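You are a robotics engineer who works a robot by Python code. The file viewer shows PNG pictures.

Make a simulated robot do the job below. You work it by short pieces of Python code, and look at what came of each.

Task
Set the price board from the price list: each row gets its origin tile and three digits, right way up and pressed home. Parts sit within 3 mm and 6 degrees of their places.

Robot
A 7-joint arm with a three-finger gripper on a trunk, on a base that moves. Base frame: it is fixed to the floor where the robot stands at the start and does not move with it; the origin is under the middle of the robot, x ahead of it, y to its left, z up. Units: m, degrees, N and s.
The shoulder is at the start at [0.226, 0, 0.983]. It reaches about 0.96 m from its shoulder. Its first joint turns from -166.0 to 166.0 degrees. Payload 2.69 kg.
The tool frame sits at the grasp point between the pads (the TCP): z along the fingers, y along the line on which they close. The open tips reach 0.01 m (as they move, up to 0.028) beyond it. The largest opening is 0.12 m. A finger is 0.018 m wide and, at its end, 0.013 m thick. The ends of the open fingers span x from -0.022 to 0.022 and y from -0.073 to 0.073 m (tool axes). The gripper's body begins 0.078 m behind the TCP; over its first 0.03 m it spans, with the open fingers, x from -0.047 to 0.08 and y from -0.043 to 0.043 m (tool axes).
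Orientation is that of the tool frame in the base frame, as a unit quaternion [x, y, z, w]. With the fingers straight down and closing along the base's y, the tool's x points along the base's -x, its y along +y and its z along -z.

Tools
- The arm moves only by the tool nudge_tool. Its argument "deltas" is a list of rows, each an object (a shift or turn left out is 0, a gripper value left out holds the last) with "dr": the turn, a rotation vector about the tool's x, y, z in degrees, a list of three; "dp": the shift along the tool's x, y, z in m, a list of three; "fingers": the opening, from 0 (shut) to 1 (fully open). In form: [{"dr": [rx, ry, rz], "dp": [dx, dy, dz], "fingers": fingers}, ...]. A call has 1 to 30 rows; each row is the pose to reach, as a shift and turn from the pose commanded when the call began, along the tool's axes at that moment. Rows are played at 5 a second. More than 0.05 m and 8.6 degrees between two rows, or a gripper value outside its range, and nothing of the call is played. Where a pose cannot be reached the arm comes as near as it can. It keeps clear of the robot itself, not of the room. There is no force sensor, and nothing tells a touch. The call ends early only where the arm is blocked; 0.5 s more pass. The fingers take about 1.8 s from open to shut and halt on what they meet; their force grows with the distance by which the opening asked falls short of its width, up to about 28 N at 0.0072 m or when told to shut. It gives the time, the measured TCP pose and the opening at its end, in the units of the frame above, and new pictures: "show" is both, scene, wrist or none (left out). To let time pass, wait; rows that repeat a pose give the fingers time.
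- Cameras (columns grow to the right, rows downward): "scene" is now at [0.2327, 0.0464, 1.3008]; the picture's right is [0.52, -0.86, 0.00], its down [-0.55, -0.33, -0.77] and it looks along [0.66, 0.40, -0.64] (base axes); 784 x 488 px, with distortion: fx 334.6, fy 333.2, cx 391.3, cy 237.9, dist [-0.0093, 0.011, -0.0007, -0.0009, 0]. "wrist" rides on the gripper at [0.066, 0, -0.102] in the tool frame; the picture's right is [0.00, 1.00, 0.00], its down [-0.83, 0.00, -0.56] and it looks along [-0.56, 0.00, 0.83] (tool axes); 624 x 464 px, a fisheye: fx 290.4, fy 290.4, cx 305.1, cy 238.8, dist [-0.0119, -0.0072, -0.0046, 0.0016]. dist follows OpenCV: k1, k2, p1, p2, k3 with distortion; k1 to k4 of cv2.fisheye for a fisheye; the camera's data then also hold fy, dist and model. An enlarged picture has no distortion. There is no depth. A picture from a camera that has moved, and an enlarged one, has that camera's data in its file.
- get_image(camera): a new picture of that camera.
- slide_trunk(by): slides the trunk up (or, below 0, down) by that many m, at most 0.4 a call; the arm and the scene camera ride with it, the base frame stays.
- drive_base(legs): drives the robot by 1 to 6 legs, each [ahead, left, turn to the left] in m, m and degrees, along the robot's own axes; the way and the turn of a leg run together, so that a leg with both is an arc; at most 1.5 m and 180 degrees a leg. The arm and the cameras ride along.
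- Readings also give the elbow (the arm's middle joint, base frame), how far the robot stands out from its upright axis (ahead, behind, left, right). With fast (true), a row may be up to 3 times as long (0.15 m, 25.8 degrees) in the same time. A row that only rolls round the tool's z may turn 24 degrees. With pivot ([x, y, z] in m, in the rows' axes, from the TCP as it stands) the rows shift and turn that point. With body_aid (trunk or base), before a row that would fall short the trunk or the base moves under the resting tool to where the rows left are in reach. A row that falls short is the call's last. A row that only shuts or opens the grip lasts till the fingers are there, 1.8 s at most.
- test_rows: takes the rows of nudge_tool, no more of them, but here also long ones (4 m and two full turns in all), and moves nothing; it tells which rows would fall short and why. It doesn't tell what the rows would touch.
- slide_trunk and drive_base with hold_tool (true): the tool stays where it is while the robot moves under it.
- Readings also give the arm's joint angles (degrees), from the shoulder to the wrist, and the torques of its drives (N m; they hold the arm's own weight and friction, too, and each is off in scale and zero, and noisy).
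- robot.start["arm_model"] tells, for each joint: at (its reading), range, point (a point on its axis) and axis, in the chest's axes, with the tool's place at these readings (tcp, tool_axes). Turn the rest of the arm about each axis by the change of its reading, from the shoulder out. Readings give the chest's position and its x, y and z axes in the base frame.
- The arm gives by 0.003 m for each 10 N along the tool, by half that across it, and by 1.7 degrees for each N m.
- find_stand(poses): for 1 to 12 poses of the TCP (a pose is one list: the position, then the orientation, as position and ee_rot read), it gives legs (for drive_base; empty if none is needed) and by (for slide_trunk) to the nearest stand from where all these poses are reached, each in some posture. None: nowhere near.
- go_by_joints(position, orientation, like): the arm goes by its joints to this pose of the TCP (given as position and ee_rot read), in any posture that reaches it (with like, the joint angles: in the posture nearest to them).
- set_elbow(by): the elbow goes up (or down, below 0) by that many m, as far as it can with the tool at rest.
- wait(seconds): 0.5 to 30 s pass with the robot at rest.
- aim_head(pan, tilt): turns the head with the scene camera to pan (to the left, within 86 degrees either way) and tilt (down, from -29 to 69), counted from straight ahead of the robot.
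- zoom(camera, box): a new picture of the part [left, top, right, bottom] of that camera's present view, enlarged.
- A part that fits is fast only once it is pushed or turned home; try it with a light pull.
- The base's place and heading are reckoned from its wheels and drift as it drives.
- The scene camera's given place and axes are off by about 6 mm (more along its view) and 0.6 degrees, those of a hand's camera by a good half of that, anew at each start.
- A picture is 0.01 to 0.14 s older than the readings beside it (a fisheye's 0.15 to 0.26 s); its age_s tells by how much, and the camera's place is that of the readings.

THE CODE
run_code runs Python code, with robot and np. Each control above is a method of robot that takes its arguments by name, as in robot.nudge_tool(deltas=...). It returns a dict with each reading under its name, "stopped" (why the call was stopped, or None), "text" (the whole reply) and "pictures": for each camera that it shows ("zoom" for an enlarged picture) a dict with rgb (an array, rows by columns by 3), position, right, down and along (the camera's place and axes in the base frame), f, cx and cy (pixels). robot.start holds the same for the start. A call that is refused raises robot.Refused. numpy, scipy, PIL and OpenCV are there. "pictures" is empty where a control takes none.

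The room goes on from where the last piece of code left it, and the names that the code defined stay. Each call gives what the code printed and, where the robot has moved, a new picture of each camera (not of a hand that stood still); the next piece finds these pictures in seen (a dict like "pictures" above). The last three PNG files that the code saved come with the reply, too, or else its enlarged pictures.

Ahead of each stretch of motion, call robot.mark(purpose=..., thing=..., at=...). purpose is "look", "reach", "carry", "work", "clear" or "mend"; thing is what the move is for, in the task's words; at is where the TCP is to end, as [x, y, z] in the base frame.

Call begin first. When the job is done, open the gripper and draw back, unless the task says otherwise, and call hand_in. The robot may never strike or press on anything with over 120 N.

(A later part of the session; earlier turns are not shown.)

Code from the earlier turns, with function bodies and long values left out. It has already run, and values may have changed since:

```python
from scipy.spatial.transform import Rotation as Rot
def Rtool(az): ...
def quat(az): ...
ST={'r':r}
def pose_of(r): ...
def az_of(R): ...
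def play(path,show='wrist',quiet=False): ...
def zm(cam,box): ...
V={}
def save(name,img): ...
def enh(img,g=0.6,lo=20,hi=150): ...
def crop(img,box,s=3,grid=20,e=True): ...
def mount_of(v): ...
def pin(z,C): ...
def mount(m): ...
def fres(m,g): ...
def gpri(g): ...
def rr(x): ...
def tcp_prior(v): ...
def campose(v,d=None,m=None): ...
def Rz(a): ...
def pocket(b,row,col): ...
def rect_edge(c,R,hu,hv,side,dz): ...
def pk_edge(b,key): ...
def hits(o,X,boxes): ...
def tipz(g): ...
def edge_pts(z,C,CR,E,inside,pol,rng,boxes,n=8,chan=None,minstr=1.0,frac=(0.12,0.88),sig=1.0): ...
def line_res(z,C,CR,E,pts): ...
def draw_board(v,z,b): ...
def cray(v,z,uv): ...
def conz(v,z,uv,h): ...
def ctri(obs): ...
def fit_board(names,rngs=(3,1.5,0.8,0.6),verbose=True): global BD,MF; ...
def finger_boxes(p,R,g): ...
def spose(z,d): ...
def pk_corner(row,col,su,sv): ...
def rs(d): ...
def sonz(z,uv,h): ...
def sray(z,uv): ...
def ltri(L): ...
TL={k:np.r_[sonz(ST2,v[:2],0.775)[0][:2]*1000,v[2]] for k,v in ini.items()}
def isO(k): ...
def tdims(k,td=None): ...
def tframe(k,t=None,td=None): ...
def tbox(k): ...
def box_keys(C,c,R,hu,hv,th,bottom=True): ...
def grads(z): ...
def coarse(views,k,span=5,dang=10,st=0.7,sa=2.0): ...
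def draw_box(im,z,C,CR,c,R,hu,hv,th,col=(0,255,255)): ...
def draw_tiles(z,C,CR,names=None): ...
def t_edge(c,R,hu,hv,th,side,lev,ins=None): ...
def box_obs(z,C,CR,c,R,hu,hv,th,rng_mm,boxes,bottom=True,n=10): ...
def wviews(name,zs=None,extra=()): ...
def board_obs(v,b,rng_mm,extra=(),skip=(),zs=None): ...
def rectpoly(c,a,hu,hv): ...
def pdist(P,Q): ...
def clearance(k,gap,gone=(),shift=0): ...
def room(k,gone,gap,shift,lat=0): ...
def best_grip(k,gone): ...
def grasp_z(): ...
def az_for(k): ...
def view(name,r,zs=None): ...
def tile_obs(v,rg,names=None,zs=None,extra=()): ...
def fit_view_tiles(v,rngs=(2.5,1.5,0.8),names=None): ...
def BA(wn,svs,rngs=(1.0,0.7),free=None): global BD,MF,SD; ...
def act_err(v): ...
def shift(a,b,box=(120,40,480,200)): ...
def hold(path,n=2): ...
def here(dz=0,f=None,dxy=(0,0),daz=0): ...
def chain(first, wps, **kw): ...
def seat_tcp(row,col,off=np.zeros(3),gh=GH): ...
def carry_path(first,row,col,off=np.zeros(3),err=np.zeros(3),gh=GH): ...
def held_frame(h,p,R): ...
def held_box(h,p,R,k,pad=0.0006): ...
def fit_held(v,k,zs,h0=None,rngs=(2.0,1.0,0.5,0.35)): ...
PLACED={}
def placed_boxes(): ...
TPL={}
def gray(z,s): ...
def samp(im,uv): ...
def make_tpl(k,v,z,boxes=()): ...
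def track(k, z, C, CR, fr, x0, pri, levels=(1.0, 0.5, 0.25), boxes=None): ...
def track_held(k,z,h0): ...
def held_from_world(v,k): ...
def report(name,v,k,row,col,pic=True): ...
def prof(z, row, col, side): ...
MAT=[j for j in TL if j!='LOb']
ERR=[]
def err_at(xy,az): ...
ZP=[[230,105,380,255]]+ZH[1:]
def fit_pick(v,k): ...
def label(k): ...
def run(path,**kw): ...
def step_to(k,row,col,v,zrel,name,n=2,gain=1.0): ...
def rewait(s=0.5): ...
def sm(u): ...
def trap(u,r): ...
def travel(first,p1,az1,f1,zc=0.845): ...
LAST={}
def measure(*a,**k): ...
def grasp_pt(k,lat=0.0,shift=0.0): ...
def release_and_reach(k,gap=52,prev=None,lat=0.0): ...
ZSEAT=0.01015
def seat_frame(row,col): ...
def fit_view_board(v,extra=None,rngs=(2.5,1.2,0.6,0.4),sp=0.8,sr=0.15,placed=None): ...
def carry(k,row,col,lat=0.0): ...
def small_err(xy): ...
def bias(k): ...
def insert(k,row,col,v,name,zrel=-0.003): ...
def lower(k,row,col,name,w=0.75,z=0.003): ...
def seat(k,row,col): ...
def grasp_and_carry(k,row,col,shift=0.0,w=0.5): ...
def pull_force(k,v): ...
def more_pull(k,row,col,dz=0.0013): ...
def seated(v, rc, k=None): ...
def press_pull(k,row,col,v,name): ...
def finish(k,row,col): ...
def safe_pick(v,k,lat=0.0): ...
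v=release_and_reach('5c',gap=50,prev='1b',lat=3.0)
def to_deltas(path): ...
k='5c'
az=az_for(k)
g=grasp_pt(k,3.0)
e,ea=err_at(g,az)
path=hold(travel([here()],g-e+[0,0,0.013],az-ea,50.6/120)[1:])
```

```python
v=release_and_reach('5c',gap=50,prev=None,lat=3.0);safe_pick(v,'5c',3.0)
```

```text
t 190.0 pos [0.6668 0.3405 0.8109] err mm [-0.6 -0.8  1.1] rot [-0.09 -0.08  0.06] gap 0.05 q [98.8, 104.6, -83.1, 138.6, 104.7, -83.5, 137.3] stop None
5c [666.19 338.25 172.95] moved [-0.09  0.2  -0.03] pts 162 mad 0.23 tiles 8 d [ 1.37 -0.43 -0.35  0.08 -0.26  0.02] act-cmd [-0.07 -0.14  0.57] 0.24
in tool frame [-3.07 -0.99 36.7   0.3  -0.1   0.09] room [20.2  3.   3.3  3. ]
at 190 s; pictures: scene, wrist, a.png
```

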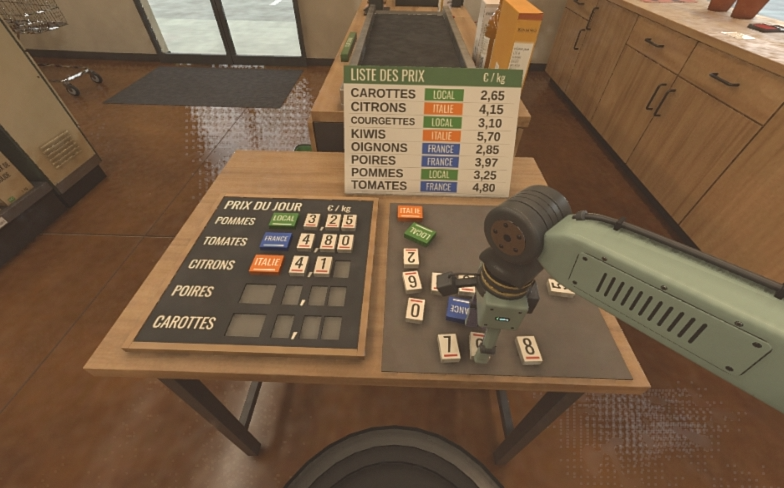

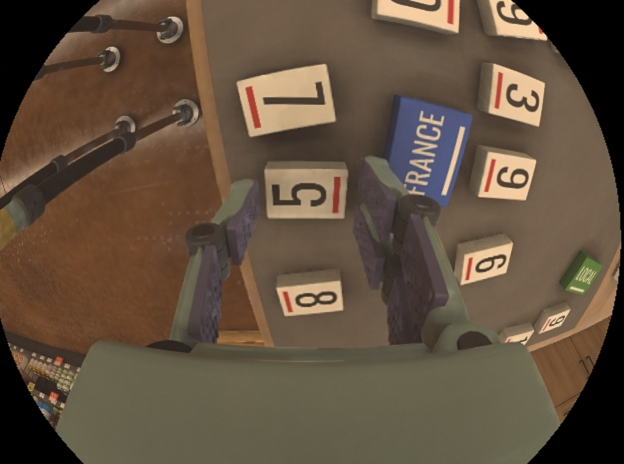

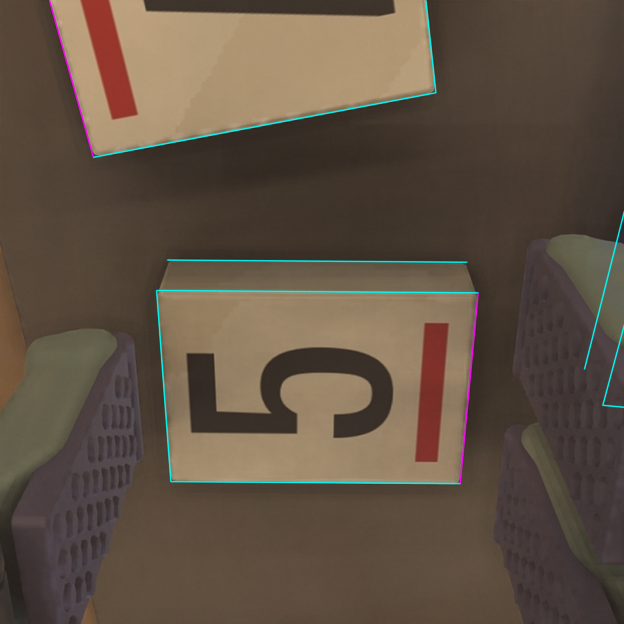

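```python
grasp_and_carry('5c',2,3);v=seat('5c',2,3)
gone=[j for j in TL if j not in MAT]
for gap in (47,48,49):
    for lat in (0,4,-4): print(gap,lat,np.round(room('FRb',gone,gap,0,lat),1))
```

```text
t 191.9 pos [0.6659 0.3408 0.7978] err mm [-0.9 -0.8  1. ] rot [-0.09 -0.08  0.15] gap 0.0438 q [98.8, 103.7, -85.2, 139.2, 102.6, -82.7, 137.5] stop None
t 197.8 pos [0.826  0.5831 0.8152] err mm [-1.2 -0.8  0.3] rot [-0.16  0.16 -0.16] gap 0.0438 q [44.1, 92.6, -80.9, 113.0, 96.1, -97.5, -18.8] stop None
t 198.4 err mm [-1.1 -0.9  0.8] [44.1, 92.6, -80.9, 113.0, 96.2, -97.5, -18.8] [0.2878, 0.4837, 0.9811]
H5c held [-2.2   0.02 23.49  0.5  -0.67  0.18] rms 3.1 | board (487, 0.18) [0.07 0.07 0.07] d [ 0.56 -0.06  0.35 -0.07  0.04  0.09] act-cmd [-0.65 -1.48  1.67] 0.08
   bottom - rim centre (mm) [-0.77 -1.52  9.32] yaw -0.33 tilt [-0.26 -0.41] torq [-0.45, 15.15, 9.75, 0.37, -0.01, 0.09, -0.11]
t 199.4 pos [0.8271 0.585  0.8123] err mm [-0.8  0.   2.9] rot [-0.32  0.17  0.25] gap 0.0438 q [43.9, 92.7, -82.0, 113.1, 95.8, -96.5, -19.1] stop None
L5c held [-2.19  0.03 23.48  0.56 -0.66  0.21] rms 3.0 | board (512, 0.2) [0.07 0.06 0.07] d [-0.19 -0.6  -0.7  -0.04  0.09  0.02] act-cmd [-1.11 -0.01  1.7 ] 0.33
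   bottom - rim centre (mm) [-0.55  1.    3.92] yaw 0.11 tilt [-0.34 -0.4 ] torq [-0.66, 14.2, 9.38, 0.37, -0.11, 0.16, -0.14]
t 200.6 pos [0.8281 0.5838 0.8055] err mm [-0.3 -0.2  3. ] rot [0.   0.16 0.25] gap 0.0438 q [44.2, 92.0, -82.6, 113.3, 95.0, -96.0, -19.3] stop None
I5c held [-2.19  0.02 23.48  0.53 -0.66  0.2 ] rms 2.9 | board (466, 0.19) [0.07 0.06 0.07] d [ 0.1  -0.95 -0.47 -0.09  0.06  0.05] act-cmd [-1.17 -0.19  2.23] 0.43
   bottom - rim centre (mm) [-0.05 -0.06 -2.46] yaw 0.14 tilt [-0.33 -0.59] torq [0.63, 14.29, 8.19, 0.26, -0.1, -0.87, -0.18]
t 202.5 pos [0.8281 0.5838 0.8055] err mm [-0.3 -0.2 -0.3] rot [0.   0.16 0.17] gap 0.0438 q [44.1, 91.9, -82.4, 113.3, 94.9, -96.3, -19.2] stop None
Q5c held [-2.17  0.02 23.48  0.5  -0.68  0.11] rms 2.9 | board (460, 0.18) [0.07 0.06 0.07] d [ 0.15 -0.87 -0.6  -0.1   0.08  0.06] act-cmd [-1.1  -0.13 -1.2 ] 0.38
   bottom - rim centre (mm) [ 0.02  0.01 -2.61] yaw 0.19 tilt [-0.26 -0.57] torq [1.08, 15.82, 10.79, 0.43, -0.21, -0.74, -0.2]
FAST depth -2.61 force [-1.2 -3.7  4.4]
47 0 [16.1  1.5  1.9  1.5]
47 4 [16.9  1.5  1.9  1.5]
47 -4 [16.   1.5  1.9  1.5]
48 0 [15.6  2.   1.4  2. ]
48 4 [16.4  2.   1.4  2. ]
48 -4 [15.5  2.   1.4  2. ]
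49 0 [15.1  2.5  0.9  2.5]
49 4 [16.   2.5  0.9  2.5]
49 -4 [15.   2.5  0.9  2.5]
at 203 s; pictures: scene, wrist, a.png
```

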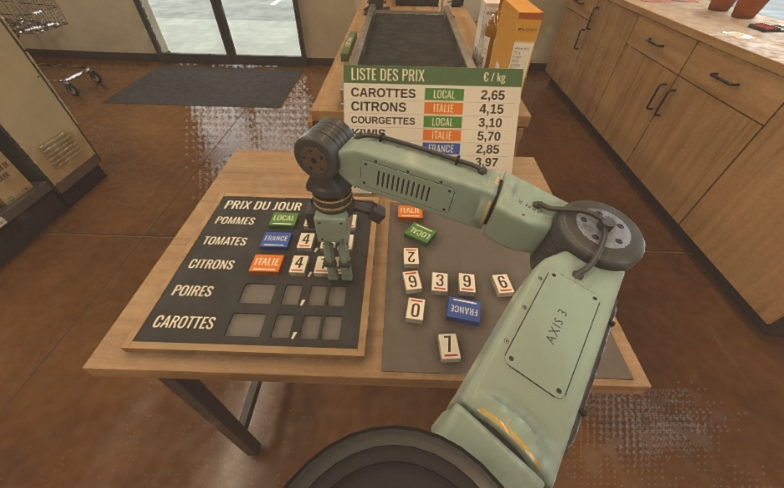

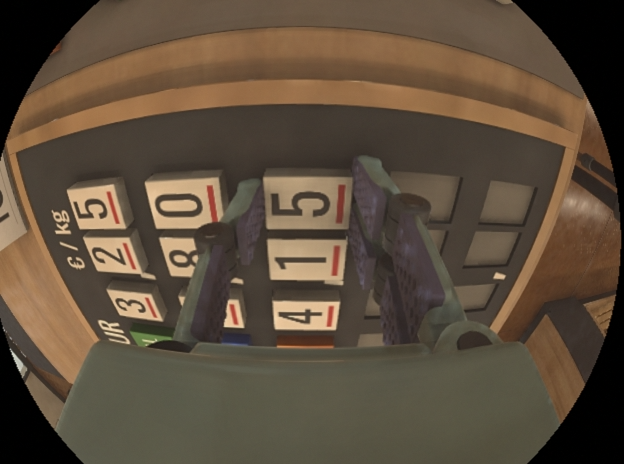

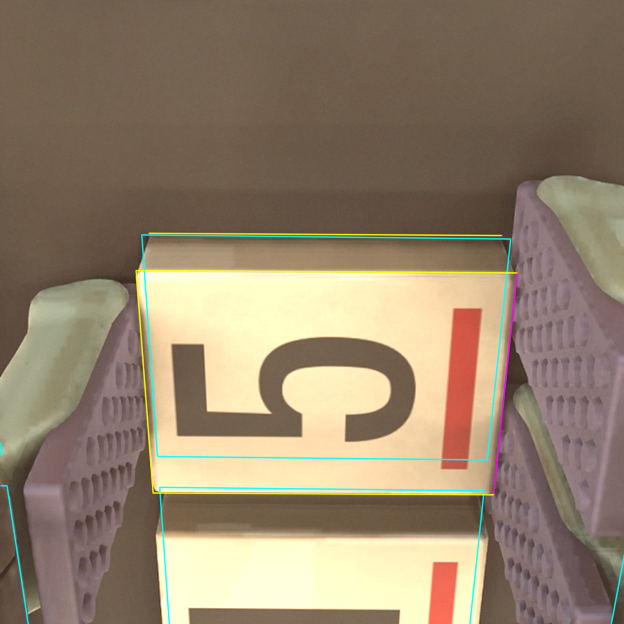

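```python
v=release_and_reach('FRb',gap=49,prev='5c');safe_pick(v,'FRb')
gone=[j for j in TL if j not in MAT];print(TL['9a'],np.round(room('FRb',gone,ST['r']['finger_gap']*1000,0.8,0),1))
```

```text
t 209.2 pos [0.7339 0.3548 0.8109] err mm [-1.  -0.5  1.2] rot [-0.07  0.09  0.03] gap 0.0501 q [86.8, 104.1, -86.3, 128.9, 103.4, -84.1, 144.5] stop None
FRb [734.58 355.42 167.84] moved [-0.02  0.35 -0.01] pts 165 mad 0.32 tiles 7 d [ 0.09 -0.71 -0.13  0.   -0.2  -0.01] act-cmd [-1.76 -1.15  0.72] 0.11
in tool frame [ 1.52  1.04 36.78  0.08 -0.03 -0.1 ] room [14.4  3.1  0.2  3.1]
[794.5885 341.044   -5.9488] [13.6  3.9  1.   2.2]
at 209 s; pictures: scene, wrist, a.png
```

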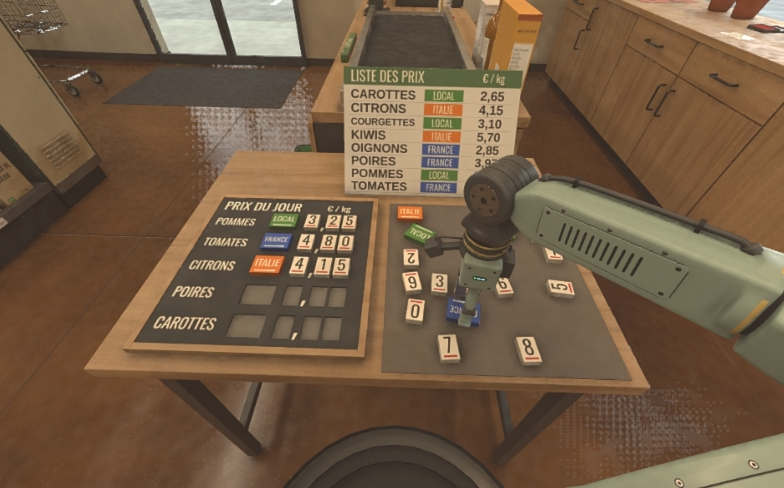

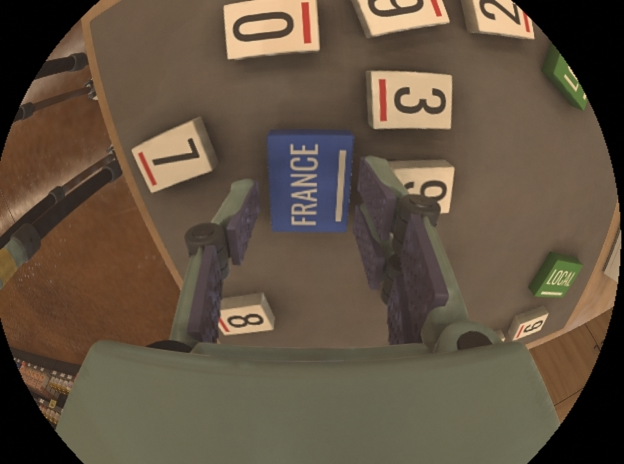

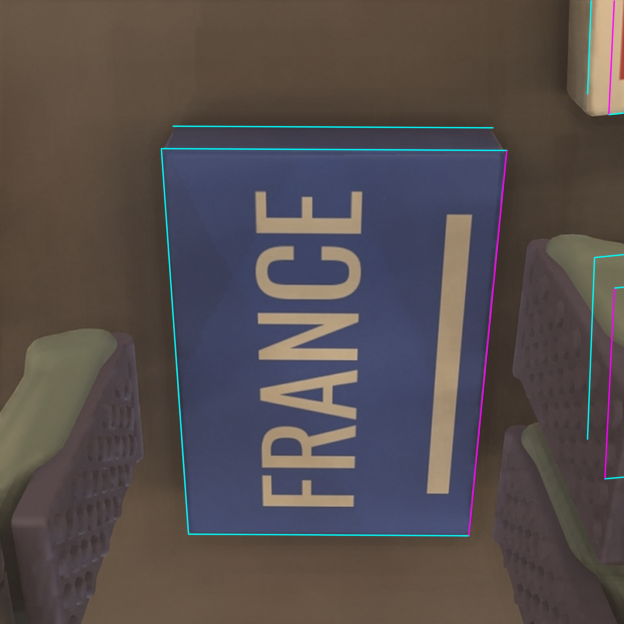

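```python
def where(nm,k,span=5):
    v=V[nm];t0=TL[k].copy();C,CR,p,R=campose(v);fb=finger_boxes(p,R,v['r']['finger_gap'])
    t=coarse([(z,C,CR,fb) for z in v['z']],k,span=span,dang=8,st=0.4,sa=1.0);TL[k]=t0;return t.round(1)
print('3a model',TL['3a'].round(1),'9a model',TL['9a'].round(1))
for nm in ('C3','K5a','K4a','K5c','KFRb'): print(nm,'3a',where(nm,'3a'),'9a',where(nm,'9a'))
v=V['KFRb'];C,CR,p,R=campose(v);zz=zm('wrist',[345,55,495,205]);v['z'].append(zz);save('a.png',draw_tiles(zz,C,CR,MAT));save('b.png',draw_tiles(v['z'][5],C,CR,MAT))
```

```text
3a model [798.3 393.2  -6.2] 9a model [794.6 341.   -5.9]
C3 3a [803.3 388.6  -8.2] 9a [789.6 336.  -13.9]
K5a 3a [802.9 392.6  -7.2] 9a [794.8 340.8  -5.9]
K4a 3a [793.3 388.2 -14.2] 9a [794.8 340.8  -4.9]
K5c 3a [796.1 393.   -6.2] 9a [794.8 340.8  -6.9]
KFRb 3a [795.7 393.4  -7.2] 9a [794.  341.2  -4.9]
at 209 s; pictures: a.png, b.png
```

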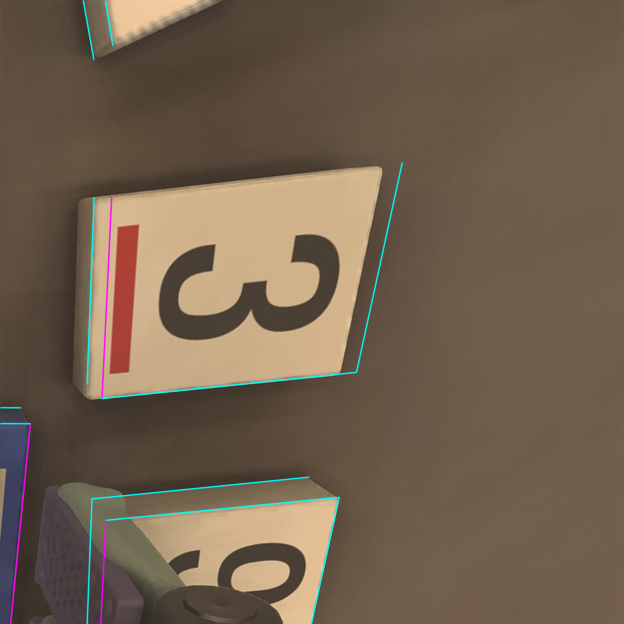

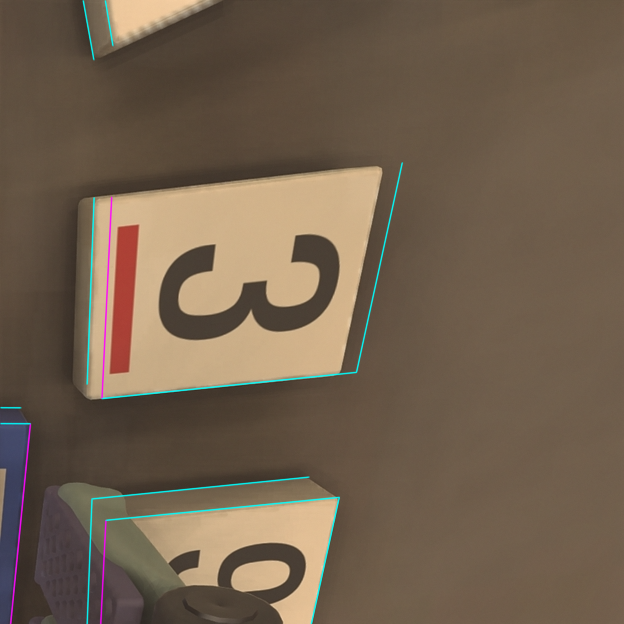

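```python
TLM={'LOc':[958.0,225.4,68.9],'2a':[861.8,446.5,180.7],'6a':[798.9,446.5,188.8],'3a':[795.8,393.3,-6.2],'9a':[794.8,340.9,-5.8],'0a':[734.2,442.6,171.3],'7a':[662.7,390.1,3.6],'6b':[794.0,271.8,6.4],'9b':[942.6,159.9,0.1],'1a':[883.8,143.5,-3.4],'5b':[789.9,159.3,82.3],'8b':[660.6,258.0,2.2],'FRb':[734.6,355.2,167.9]}
def reset_map():
    for j,t in TLM.items():
        if j in MAT and (np.abs(TL[j][:2]-t[:2]).max()>0.8 or abs(TL[j][2]-t[2])>1.0): print('reset',j,TL[j].round(1));TL[j]=np.array(t)
reset_map()
k='FRb';v=V['KFRb'];fit_pick(v,k);reset_map();make_tpl(k,v,v['z'][0])
SH=1.4;gone=[j for j in TL if j not in MAT];print(np.round(room('FRb',gone,50.1,SH,0),1))
_,_,p,R=campose(v);g=grasp_pt(k,0,SH);e=act_err(v)[0]
d=g-p+0.4*(e-np.array([-0.0008,-0.0006,0.0004]));daz=(az_for(k)-az_of(R)+180)%360-180;dz=d[2]+0.0085
robot.mark(purpose='reach',thing=label(k),at=g.tolist())
r=play(hold([here(dz*0.5,dxy=d[:2]*0.85,daz=daz),here(dz,dxy=d[:2],daz=daz)]))
v=view('KFRb',r,ZP);v['zt']=v['z'];v['mat']=list(MAT);fit_pick(v,k);reset_map();print(held_from_world(v,k).round(2))
C,CR,p,R=campose(v);save('a.png',draw_tiles(v['z'][0],C,CR,MAT))
```

```text
reset 3a [798.3 393.2  -6.2]
FRb [734.61 355.43 167.82] moved [ 0.04  0.01 -0.01] pts 172 mad 0.34 tiles 7 d [ 0.11 -0.7  -0.12  0.   -0.21 -0.01] act-cmd [-1.74 -1.14  0.73] 0.11
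[13.1  4.4  1.5  1.7]
t 210.1 pos [0.7339 0.3557 0.8062] err mm [-0.7 -0.9  1.1] rot [-0.07  0.09 -0.05] gap 0.0501 q [86.3, 103.8, -86.9, 128.9, 102.8, -83.8, 144.9] stop None
FRb [734.62 355.4  167.84] moved [ 0.01 -0.03  0.02] pts 164 mad 0.37 tiles 7 d [-0.29  0.4  -0.04  0.01 -0.24  0.03] act-cmd [-1.01 -0.62  1.1 ] 0.09
[-0.39  1.04 32.61  0.15  0.   -0.05]
at 210 s; pictures: scene, wrist, a.png
```

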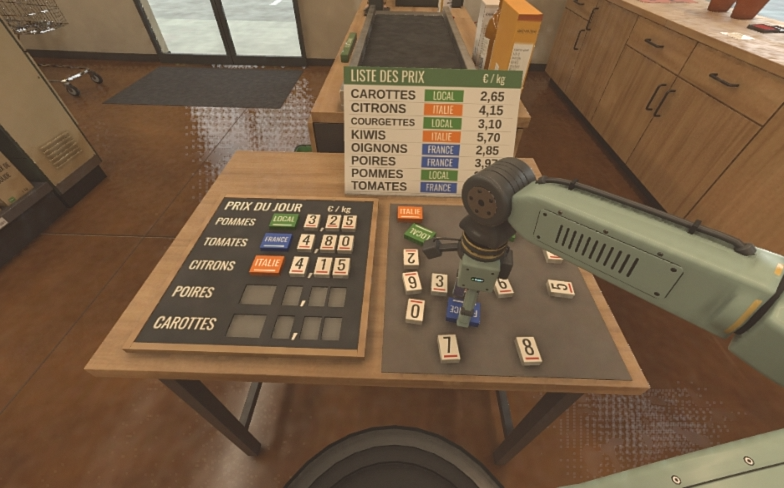

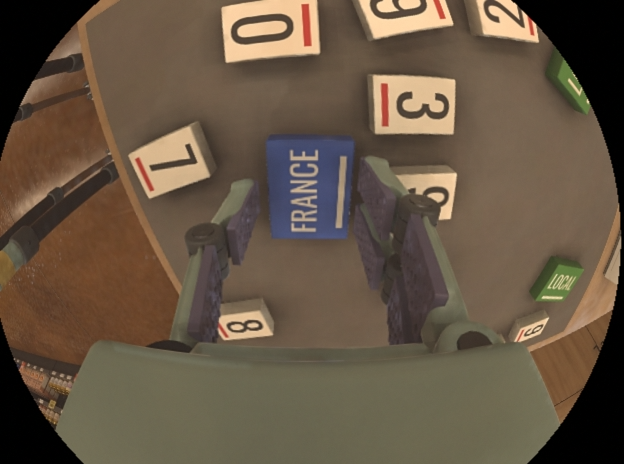

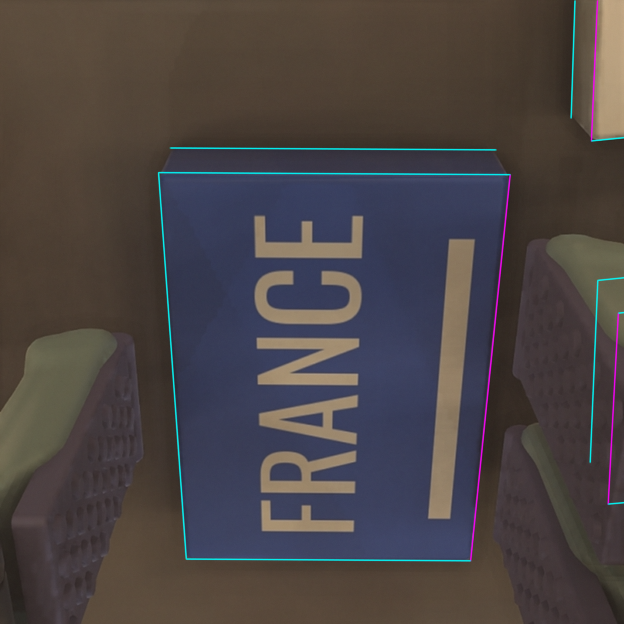

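```python
make_tpl('FRb',V['KFRb'],V['KFRb']['z'][0])
v=grasp_and_carry('FRb',3,0,shift=SH,w=0.0)
```

```text
t 212.0 pos [0.7345 0.3568 0.7979] err mm [0.2 0.5 1.8] rot [-0.07  0.09 -0.1 ] gap 0.0439 q [86.1, 103.1, -88.2, 129.1, 101.4, -83.3, 145.1] stop None
t 218.1 pos [0.765  0.7355 0.8144] err mm [ 0.2 -0.8  0.1] rot [0.16 0.16 0.04] gap 0.0439 q [23.2, 94.1, -83.1, 112.7, 96.5, -94.6, 1.7] stop None
t 218.7 err mm [ 0.3 -0.9  0.4] [23.2, 94.1, -83.0, 112.7, 96.6, -94.6, 1.7] [0.2872, 0.4859, 0.9867]
HFRb held [-0.39  0.01 22.75  0.09 -0.16  0.46] rms 3.5 | board (527, 0.29) [0.08 0.08 0.1 ] d [-0.09  0.02 -0.58 -0.01  0.    0.09] act-cmd [-0.53  0.02 -0.41] 0.2
   bottom - rim centre (mm) [0.23 1.77 7.43] yaw -0.53 tilt [ 0.03 -0.34] torq [-0.35, 15.12, 9.78, 0.21, 0.01, 0.11, -0.11]
at 219 s; pictures: scene, wrist, a.png
```

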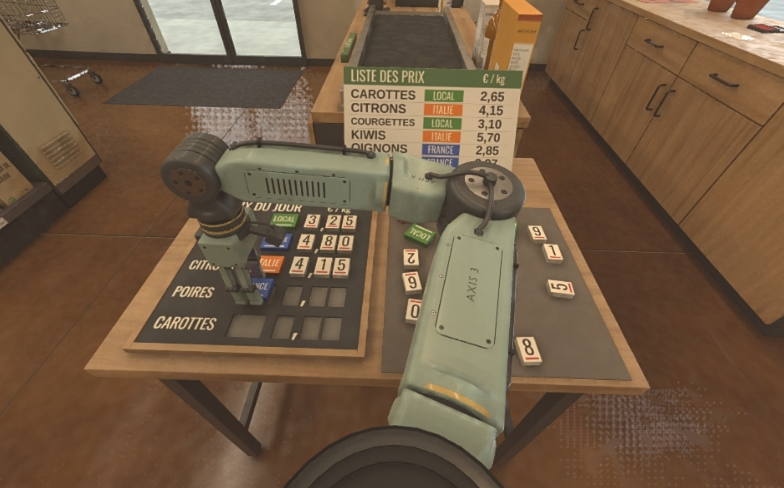

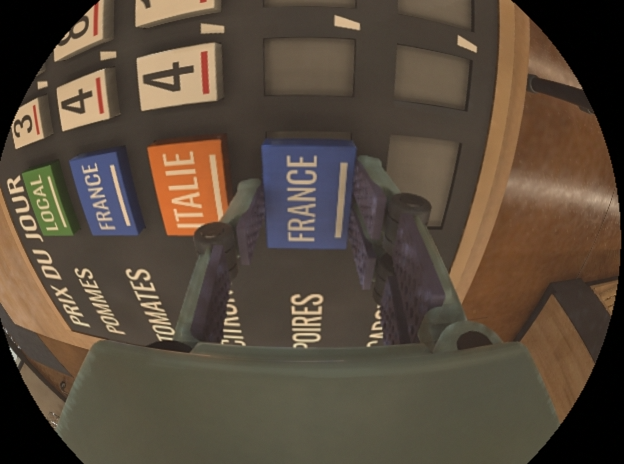

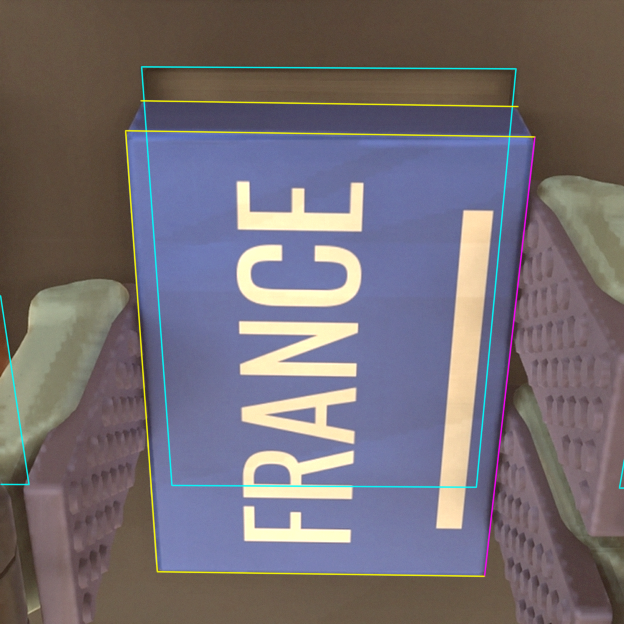

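```python
v=seat('FRb',3,0)
v=release_and_reach('3a',prev='FRb');safe_pick(v,'3a');reset_map()
```

```text
t 219.5 pos [0.763  0.735  0.8086] err mm [-1.9 -0.7 -0.6] rot [ 0.16 -0.    0.07] gap 0.0439 q [23.4, 93.6, -83.5, 113.1, 96.0, -94.4, 1.2] stop None
LFRb held [-0.38  0.   22.74  0.01 -0.15  0.46] rms 3.7 | board (484, 0.26) [0.08 0.07 0.1 ] d [ 0.55 -0.56 -0.3  -0.02  0.03  0.04] act-cmd [-0.96 -0.98 -0.68] 0.32
   bottom - rim centre (mm) [-0.17  0.1   2.06] yaw -0.04 tilt [ 0.1  -0.27] torq [-0.54, 14.88, 10.01, 0.59, 0.02, 0.13, -0.07]
t 220.6 pos [0.7631 0.735  0.8064] err mm [-2.  -0.9  2.3] rot [ 0.24 -0.08  0.05] gap 0.0439 q [23.5, 93.3, -83.8, 113.4, 95.5, -94.1, 1.3] stop None
IFRb held [-0.36  0.   22.7   0.1  -0.11  0.45] rms 3.4 | board (488, 0.28) [0.08 0.07 0.1 ] d [ 0.61 -0.26 -0.54 -0.1   0.1   0.1 ] act-cmd [-1.5  -1.2   0.69] 0.33
   bottom - rim centre (mm) [-0.47  0.05 -1.59] yaw -0.0 tilt [-0.06 -0.23] torq [-0.54, 14.32, 9.75, 1.1, 0.39, 0.14, -0.07]
t 222.5 pos [0.7646 0.7351 0.8039] err mm [-0.7 -0.9 -1.1] rot [ 0.08 -0.08  0.05] gap 0.0439 q [23.4, 93.0, -83.8, 113.3, 95.2, -94.4, 1.3] stop None
QFRb held [-0.39  0.01 22.73  0.17 -0.07  0.45] rms 3.7 | board (477, 0.26) [0.08 0.07 0.1 ] d [ 0.07 -0.8  -0.6  -0.06  0.09  0.09] act-cmd [-1.39 -1.19 -1.44] 0.32
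   bottom - rim centre (mm) [-0.05  0.18 -2.88] yaw -0.01 tilt [-0.17 -0.12] torq [-0.02, 15.4, 11.75, 0.62, -0.03, 0.24, -0.07]
FAST depth -2.88 force [-0.2 -0.1  3.9]
t 226.4 pos [0.7943 0.3935 0.8095] err mm [-1.7 -1.3 -0.5] rot [-0.16  0.01  0.07] gap 0.052 q [72.4, 90.3, -80.4, 119.9, 95.0, -98.3, -35.3] stop None
3a [795.65 393.39  -6.43] moved [-0.01 -0.02 -0.08] pts 161 mad 0.21 tiles 6 d [ 0.54 -0.38 -0.15 -0.05  0.09  0.01] act-cmd [-1.4  -0.92 -0.21] 0.18
in tool frame [ 0.23 -1.19 36.19  0.09 -0.22  0.05] room [27.9  4.   7.4  4. ]
at 226 s; pictures: scene, wrist, a.png
```

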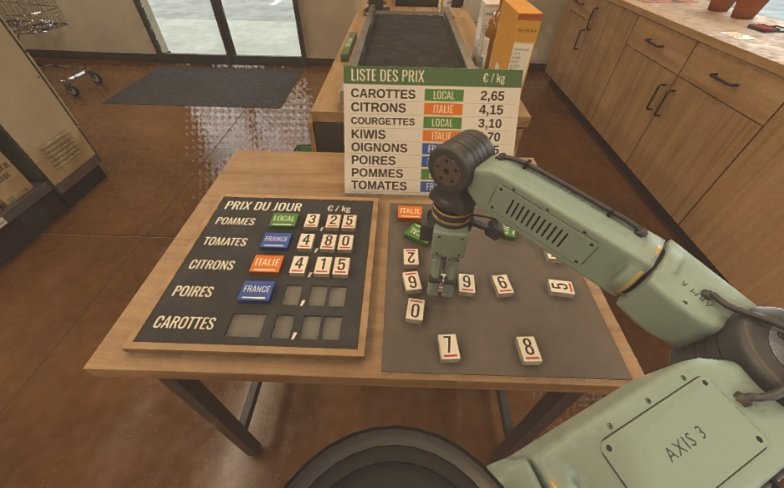

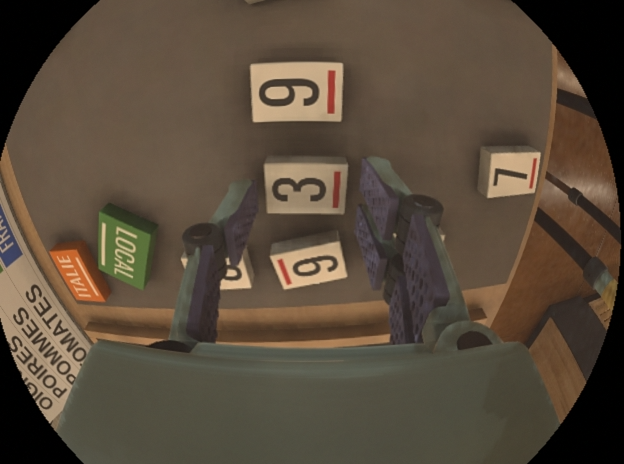

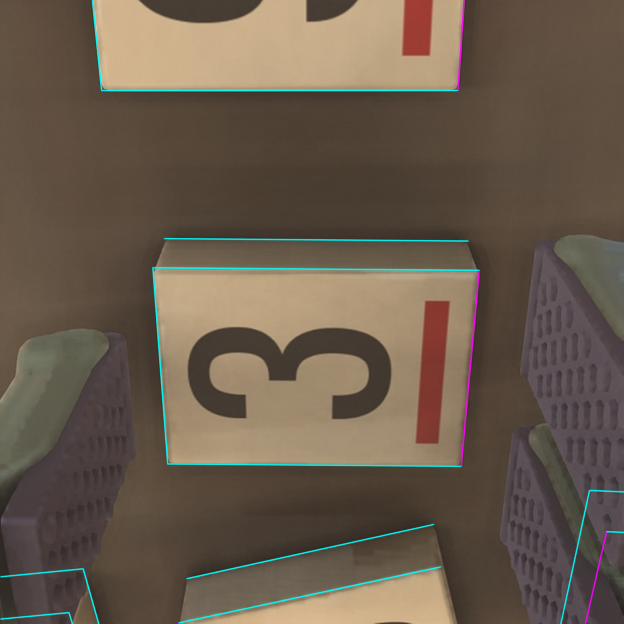

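```python
grasp_and_carry('3a',3,1);v=seat('3a',3,1)
v=release_and_reach('9a',prev='3a');safe_pick(v,'9a');reset_map()
```

```text
t 228.1 pos [0.7949 0.3924 0.7973] err mm [-1.7 -1.7  0.1] rot [-0.16  0.01  0.13] gap 0.044 q [72.8, 91.2, -81.9, 120.0, 95.0, -96.5, -35.7] stop None
t 231.2 pos [0.7606 0.671  0.8147] err mm [-2.6 -1.1 -0. ] rot [-0.32  0.17 -0.15] gap 0.044 q [34.1, 98.5, -83.2, 119.3, 100.9, -92.0, -2.5] stop None
H3a held [-1.41 -0.04 22.41  0.14 -0.15  0.31] rms 3.9 | board (730, 0.2) [0.05 0.05 0.06] d [ 0.17 -0.48 -0.45  0.02  0.03  0.13] act-cmd [-2.54 -1.38  0.09] 0.12
   bottom - rim centre (mm) [-2.29  0.76  8.66] yaw -0.45 tilt [0.1  0.17] torq [-0.32, 14.18, 9.48, -0.54, 0.07, 0.07, -0.13]
t 232.1 pos [0.7622 0.6703 0.8084] err mm [-1.9 -0.8 -0.3] rot [-0.32  0.16  0.11] gap 0.044 q [34.1, 97.9, -83.9, 119.1, 100.1, -91.7, -3.3] stop None
L3a held [-1.39 -0.04 22.38  0.16 -0.1   0.3 ] rms 3.8 | board (689, 0.21) [0.05 0.05 0.06] d [1.03 0.13 0.69 0.   0.05 0.02] act-cmd [-1.36 -0.89  0.51] 0.3
   bottom - rim centre (mm) [-0.14  0.16  3.14] yaw 0.06 tilt [0.12 0.27] torq [-0.49, 13.97, 9.63, 0.23, 0.03, 0.09, -0.07]
t 233.2 pos [0.7622 0.6704 0.8049] err mm [-2.1 -0.5  2.3] rot [-0.24  0.08  0.15] gap 0.044 q [34.2, 97.4, -84.5, 119.4, 99.3, -91.3, -3.2] stop None
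I3a held [-1.39 -0.03 22.39  0.17 -0.05  0.3 ] rms 3.7 | board (672, 0.23) [0.04 0.05 0.06] d [ 0.42 -0.69 -0.55 -0.06  0.    0.04] act-cmd [-1.52 -0.98  0.77] 0.33
   bottom - rim centre (mm) [-0.01 -0.06 -2.75] yaw 0.06 tilt [-0.13  0.25] torq [-0.16, 13.19, 8.29, 0.13, -0.02, -0.1, -0.09]
t 235.1 pos [0.7622 0.6703 0.8049] err mm [-2.1 -0.7  0.2] rot [-0.08  0.08  0.07] gap 0.044 q [34.3, 97.5, -84.7, 119.6, 99.2, -91.0, -3.1] stop None
Q3a held [-1.41 -0.04 22.38  0.17 -0.06  0.29] rms 3.6 | board (669, 0.23) [0.05 0.05 0.06] d [ 0.4  -0.74 -0.55  0.    0.02  0.06] act-cmd [-1.53 -1.11 -1.37] 0.31
   bottom - rim centre (mm) [-0.   -0.04 -2.76] yaw 0.04 tilt [-0.14  0.07] torq [0.38, 13.86, 10.16, -0.38, 0.04, -0.15, -0.16]
t 235.7 pos [0.7608 0.6702 0.8075] err mm [-3.5 -0.8  1.7] rot [-0.08  0.08  0.07] gap 0.044 q [34.4, 97.6, -84.4, 119.6, 99.4, -91.2, -3.2] stop None
Q3a held [-1.41 -0.04 22.37  0.16 -0.05  0.28] rms 3.3 | board (693, 0.22) [0.04 0.05 0.06] d [ 1.35 -0.65 -2.45 -0.04 -0.    0.07] act-cmd [-1.4  -1.5  -1.42] 0.3
   bottom - rim centre (mm) [ 0.11 -0.43 -1.7 ] yaw 0.04 tilt [-0.13  0.08] torq [-0.42, 14.35, 9.57, -0.42, 0.03, -0.17, -0.07]
force [ 0.1 -0.6  0.6]
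NOT SURE depth -1.7 force [ 0.1 -0.6  0.6]
Traceback (most recent call last):
  File "code90", line 2, in <module>
    grasp_and_carry('3a',3,1);v=seat('3a',3,1)
                                ~~~~^^^^^^^^^^
  File "code71", line 21, in seat
    return finish(k,row,col)
  File "code78", line 14, in finish
    if not ok: raise RuntimeError('not fast')
               ^^^^^^^^^^^^^^^^^^^^^^^^^^^^^^
RuntimeError: not fast
at 236 s; pictures: scene, wrist, a.png
```

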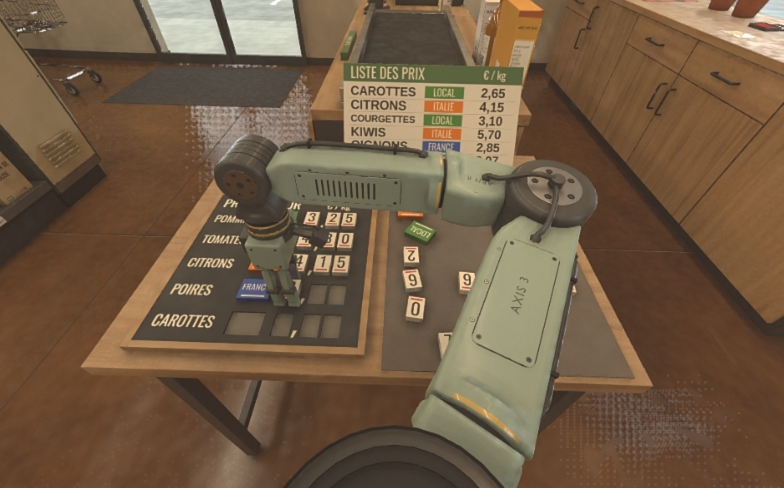

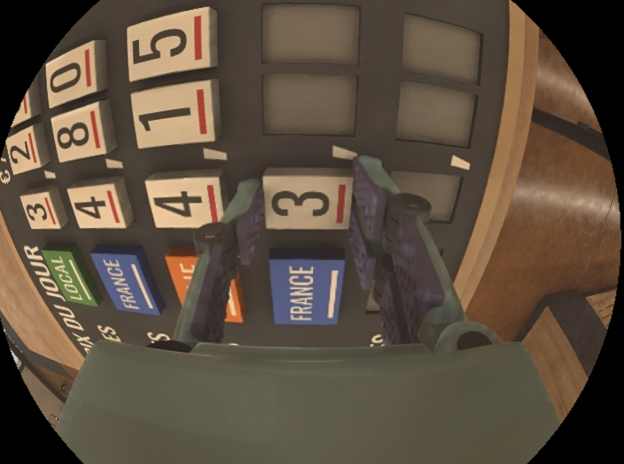

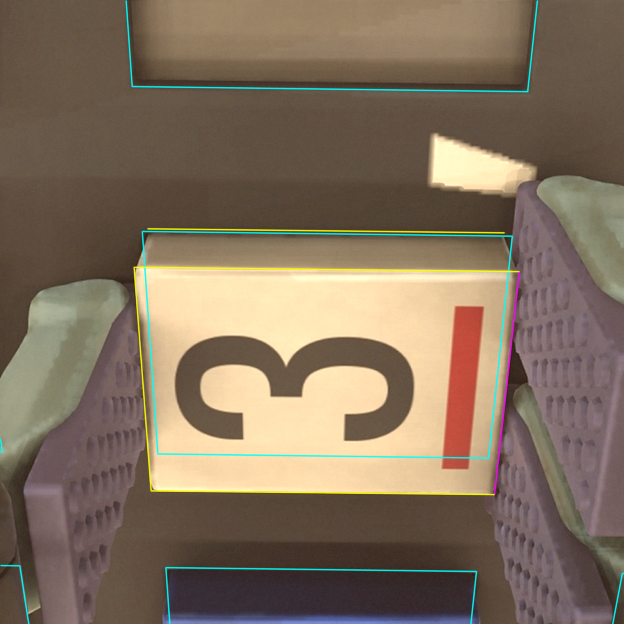

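```python
def finish(k,row,col):
    v=press_pull(k,row,col,LAST['v'],'Q'+k);F=pull_force(k,v)
    ok=v['off'][2]<-0.0023 and F[2]>=0.7
    print('FAST' if ok else 'NOT SURE','depth',round(v['off'][2]*1000,2),'force',F.round(1))
    if not ok: raise RuntimeError('not fast')
    PLACED[(row,col)]=k
    return v
k='3a';v=LAST['v']
robot.mark(purpose='mend',thing='lift the freed digit 3 clear, to press it home again',at=(ST['p']+[0,0,0.005]).tolist())
r=play(hold([here(0.003),here(0.005)]))
v=measure('L3a',r,k,3,1,v['h'])
```

```text
t 236.6 pos [0.7623 0.6702 0.8104] err mm [-2.  -0.8 -0.4] rot [-0.24  0.08  0.07] gap 0.044 q [34.2, 97.9, -83.9, 119.3, 99.9, -91.6, -3.1] stop None
L3a held [-1.4  -0.04 22.35  0.16 -0.05  0.3 ] rms 3.6 | board (697, 0.22) [0.05 0.05 0.06] d [ 0.34 -1.18 -0.63 -0.03  0.05  0.03] act-cmd [-1.58 -1.39 -1.19] 0.3
   bottom - rim centre (mm) [-0.07 -0.4   3.54] yaw 0.02 tilt [-0.11  0.18] torq [-0.29, 13.97, 9.37, -0.18, -0.07, 0.16, -0.11]
at 237 s; pictures: scene, wrist, a.png
```

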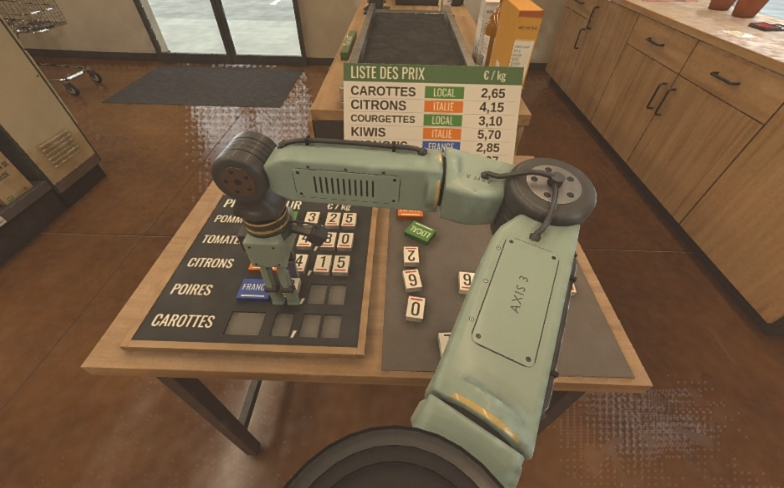

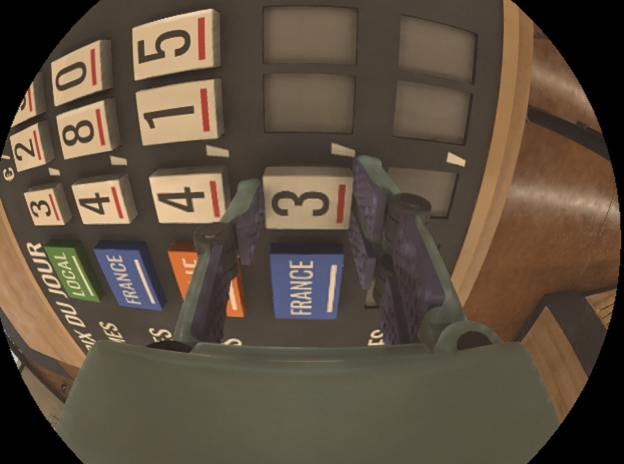

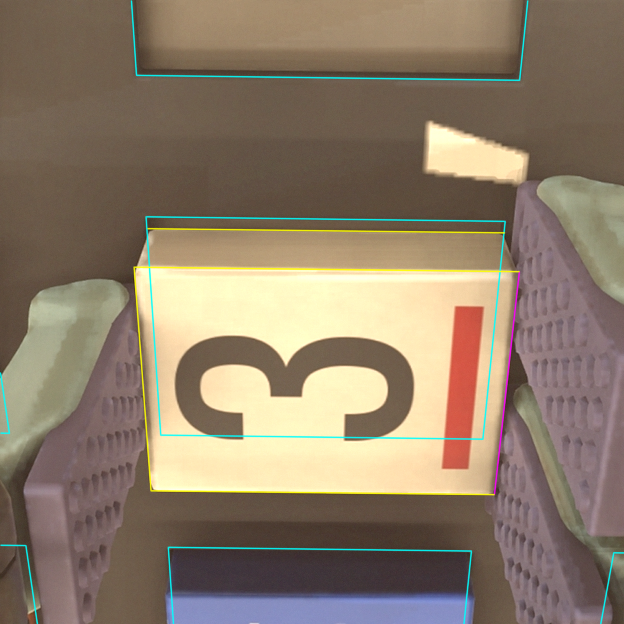

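```python
def seated_in(v,rc,zs=None):
    k=PLACED[rc];C,CR,p,R=campose(v);c0,R0=seat_frame(*rc);best=None
    bx=finger_boxes(p,R,v['r']['finger_gap'])+([held_box(v['h'],p,R,v['k'],0.002)] if 'h' in v else [])
    X=c0+TPL[k]['L'][::7]@R0.T
    for z in (zs or v['z']):
        uv=pin(z,(X-C)@CR);ok=(uv>3).all(1)&(uv<620).all(1)&~hits(C,X,bx);sc=ok.mean()**2*z['f']
        if ok.mean()>0.55 and (best is None or sc>best[0]): best=(sc,z,ok.mean())
    if best is None: return None
    x,rms=track(k,best[1],C,CR,lambda x:(c0+x[:3]/1000,Rot.from_rotvec(x[3:],degrees=True).as_matrix()@R0),np.zeros(6),np.array([1,1,3,0.05,0.05,1.]),boxes=bx)
    return (x[:3]+[0,0,ZSEAT*1000-12.9]).round(2),round(float(rms),1),round(float(best[2]),2)
HOME={'LOb':V['P00j']['off'],'2b':V['R2b6']['off']}
def home(k): return (HOME[k] if k in HOME else V['Q'+k]['off'])*1000
for rc,nms in [((0,0),['Q3b','QFRa']),((0,1),['Q5a','QFRa']),((0,2),['Q5a','Q4a']),((0,3),['Q4a','Q8a']),((2,0),['Q4b','QFRb']),((2,1),['Q1b','QFRb']),((2,2),['Q5c','L3a']),((2,3),['L3a']),((3,0),['L3a'])]:
    print(PLACED[rc],'tested at',home(PLACED[rc]).round(2),[seated_in(V[n],rc) for n in nms])
```

```text
LOb tested at [ 0.04  0.51 -3.2 ] [(array([ 0.09,  0.75, -3.08]), 3.0, 1.0), (array([ 0.49,  0.42, -3.3 ]), 3.0, 0.75)]
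3b tested at [-0.05  0.   -2.8 ] [(array([ 0.04,  0.2 , -2.96]), 4.6, 1.0), (array([ 0.34, -0.37, -3.05]), 4.6, 1.0)]
2b tested at [-0.01 -0.12 -2.71] [(array([-0.02,  0.  , -3.01]), 4.9, 1.0), (array([ 0.35, -0.31, -3.05]), 6.9, 1.0)]
5a tested at [-0.   -0.01 -3.  ] [(array([ 0.34, -0.45, -2.95]), 4.7, 1.0), (array([ 0.23, -0.21, -2.73]), 2.9, 0.57)]
ITb tested at [-0.07  0.28 -3.06] [(array([-0.  ,  0.39, -2.89]), 3.0, 1.0), (array([ 0.19,  0.08, -2.73]), 2.7, 0.75)]
4b tested at [-0.08  0.09 -2.87] [(array([-0.  ,  0.19, -2.84]), 4.0, 1.0), (array([ 0.32, -0.38, -2.94]), 4.3, 1.0)]
1b tested at [-0.05 -0.1  -2.53] [(array([ 0.02, -0.15, -2.5 ]), 4.3, 1.0), (array([ 0.21, -0.36, -2.72]), 5.1, 1.0)]
5c tested at [ 0.02  0.01 -2.61] [(array([ 0.18, -0.45, -2.79]), 4.0, 1.0)]
FRb tested at [-0.05  0.18 -2.88] [(array([-0.06,  0.24, -2.69]), 4.1, 1.0)]
at 237 s; pictures: none, as the robot has not moved
```

```python
def release_and_reach(k,gap=52,prev=None,lat=0.0):
    az=az_for(k);g=grasp_pt(k,lat);e,ea=err_at(g,az)
    if prev:
        robot.mark(purpose='clear',thing=label(prev),at=(ST['p']+[0,0,0.02]).tolist())
        play([here(-0.001,f=50/120),here(-0.001,f=50/120)],show=None,quiet=True)
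    robot.mark(purpose='reach',thing=label(k),at=g.tolist())
    path=hold(travel([here()],g-e+[0,0,0.013],az-ea,(gap+0.6)/120)[1:])
    r=run(path)
    v=view('K'+k,r,ZP);v['zt']=v['z'];v['mat']=list(MAT)
    fit_pick(v,k);make_tpl(k,v,v['z'][0])
    ERR.append((v['cmd'][0][:2],ST['az'],*act_err(v)))
    print('in tool frame',held_from_world(v,k).round(2),'room',np.round(room(k,[j for j in TL if j not in MAT],r['finger_gap']*1000,0,-lat),1))
    C,CR,p,R=campose(v);save('a.png',draw_tiles(v['z'][0],C,CR,MAT))
    return v
robot.mark(purpose='mend',thing='press the digit 3 home again',at=(ST['p']-[0,0,0.0063]).tolist())
v=insert('3a',3,1,LAST['v'],'I3a',zrel=-0.004)
if v['off'][2]>-0.0006: raise RuntimeError('not entered')
v=finish('3a',3,1)
```

```text
t 237.7 pos [0.7638 0.6713 0.8045] err mm [-0.6 -0.1  1.2] rot [-0.24 -0.08  0.16] gap 0.044 q [34.0, 97.5, -84.6, 119.4, 99.1, -91.4, -3.0] stop None
I3a held [-1.4  -0.04 22.36  0.11 -0.02  0.28] rms 3.3 | board (671, 0.23) [0.05 0.05 0.06] d [-0.15 -1.15  0.38 -0.07  0.04  0.05] act-cmd [-1.34 -0.93  1.21] 0.28
   bottom - rim centre (mm) [ 0.26  0.38 -1.61] yaw 0.01 tilt [-0.11  0.34] torq [-1.55, 13.62, 9.51, -0.01, 0.03, 0.87, -0.1]
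t 239.6 pos [0.7621 0.6689 0.8034] err mm [-2.1 -2.2 -1.3] rot [-0.24 -0.08  0.24] gap 0.044 q [34.3, 97.9, -84.7, 119.6, 99.4, -90.8, -3.3] stop None
Q3a held [-1.42 -0.04 22.36  0.14 -0.13  0.46] rms 3.8 | board (672, 0.23) [0.04 0.05 0.06] d [ 0.44 -0.16  0.01 -0.04  0.05  0.07] act-cmd [-1.42 -1.23 -1.35] 0.42
   bottom - rim centre (mm) [ 0.01 -0.04 -2.75] yaw -0.03 tilt [-0.1   0.13] torq [0.12, 14.59, 11.38, -1.74, -0.45, 0.09, -0.14]
FAST depth -2.75 force [ 2.4 -0.   4.4]
at 240 s; pictures: scene, wrist, a.png
```

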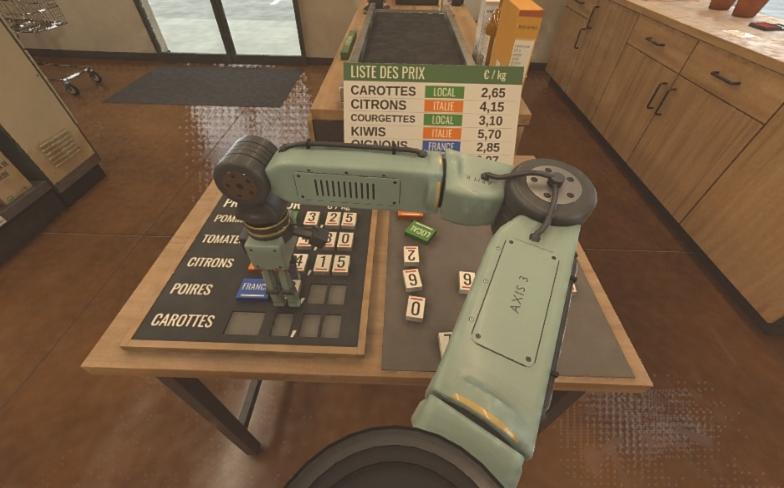

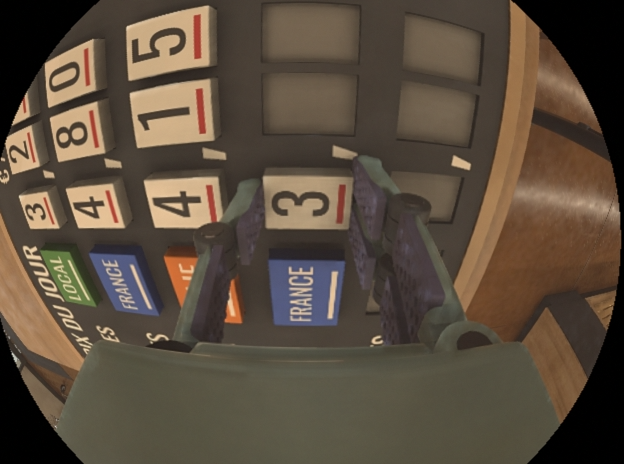

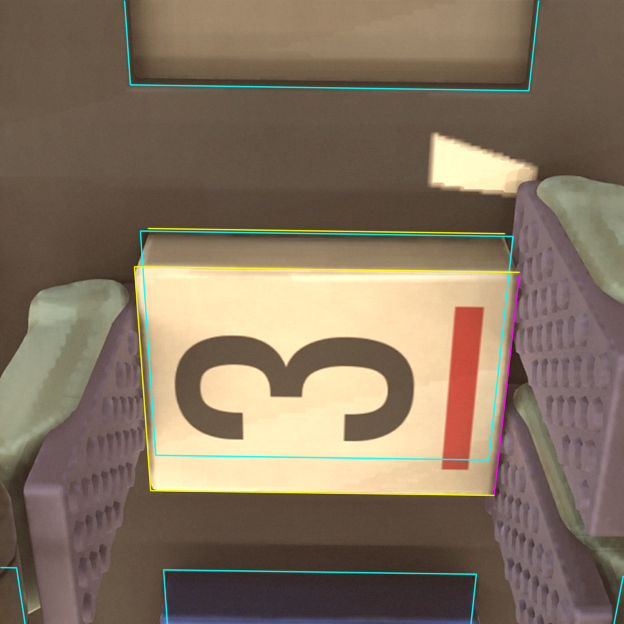

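```python
def let_go(prev):
    robot.mark(purpose='clear',thing=label(prev),at=(ST['p']+[0,0,0.02]).tolist())
    r=play([here(-0.0012),here(-0.0012,f=50/120)],show=None,quiet=True)
    if r['finger_gap']<0.0475: raise RuntimeError('not open')
def release_and_reach(k,gap=52,prev=None,lat=0.0):
    az=az_for(k);g=grasp_pt(k,lat);e,ea=err_at(g,az)
    if prev: let_go(prev)
    robot.mark(purpose='reach',thing=label(k),at=g.tolist())
    path=hold(travel([here()],g-e+[0,0,0.013],az-ea,(gap+0.6)/120)[1:])
    r=run(path)
    v=view('K'+k,r,ZP);v['zt']=v['z'];v['mat']=list(MAT)
    fit_pick(v,k);make_tpl(k,v,v['z'][0])
    ERR.append((v['cmd'][0][:2],ST['az'],*act_err(v)))
    print('in tool frame',held_from_world(v,k).round(2),'room',np.round(room(k,[j for j in TL if j not in MAT],r['finger_gap']*1000,0,-lat),1))
    C,CR,p,R=campose(v);save('a.png',draw_tiles(v['z'][0],C,CR,MAT))
    return v
v=release_and_reach('9a',prev='3a');safe_pick(v,'9a');reset_map()
```

```text
t 243.7 pos [0.7937 0.3424 0.8128] err mm [-1.5  0.2  2.7] rot [-0.16  0.01 -0.11] gap 0.0521 q [78.3, 94.2, -81.9, 117.0, 97.4, -95.5, -44.2] stop None
9a [794.5  340.98  -5.98] moved [-0.06 -0.09  0.01] pts 161 mad 0.2 tiles 5 d [-0.01 -0.35 -1.19 -0.05  0.06  0.  ] act-cmd [-1.19 -0.88  1.55] 0.05
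in tool frame [ 0.12 -0.55 37.98  0.04 -0.23 -0.11] room [40.5  4.1 37.6  4.1]
at 244 s; pictures: scene, wrist, a.png
```

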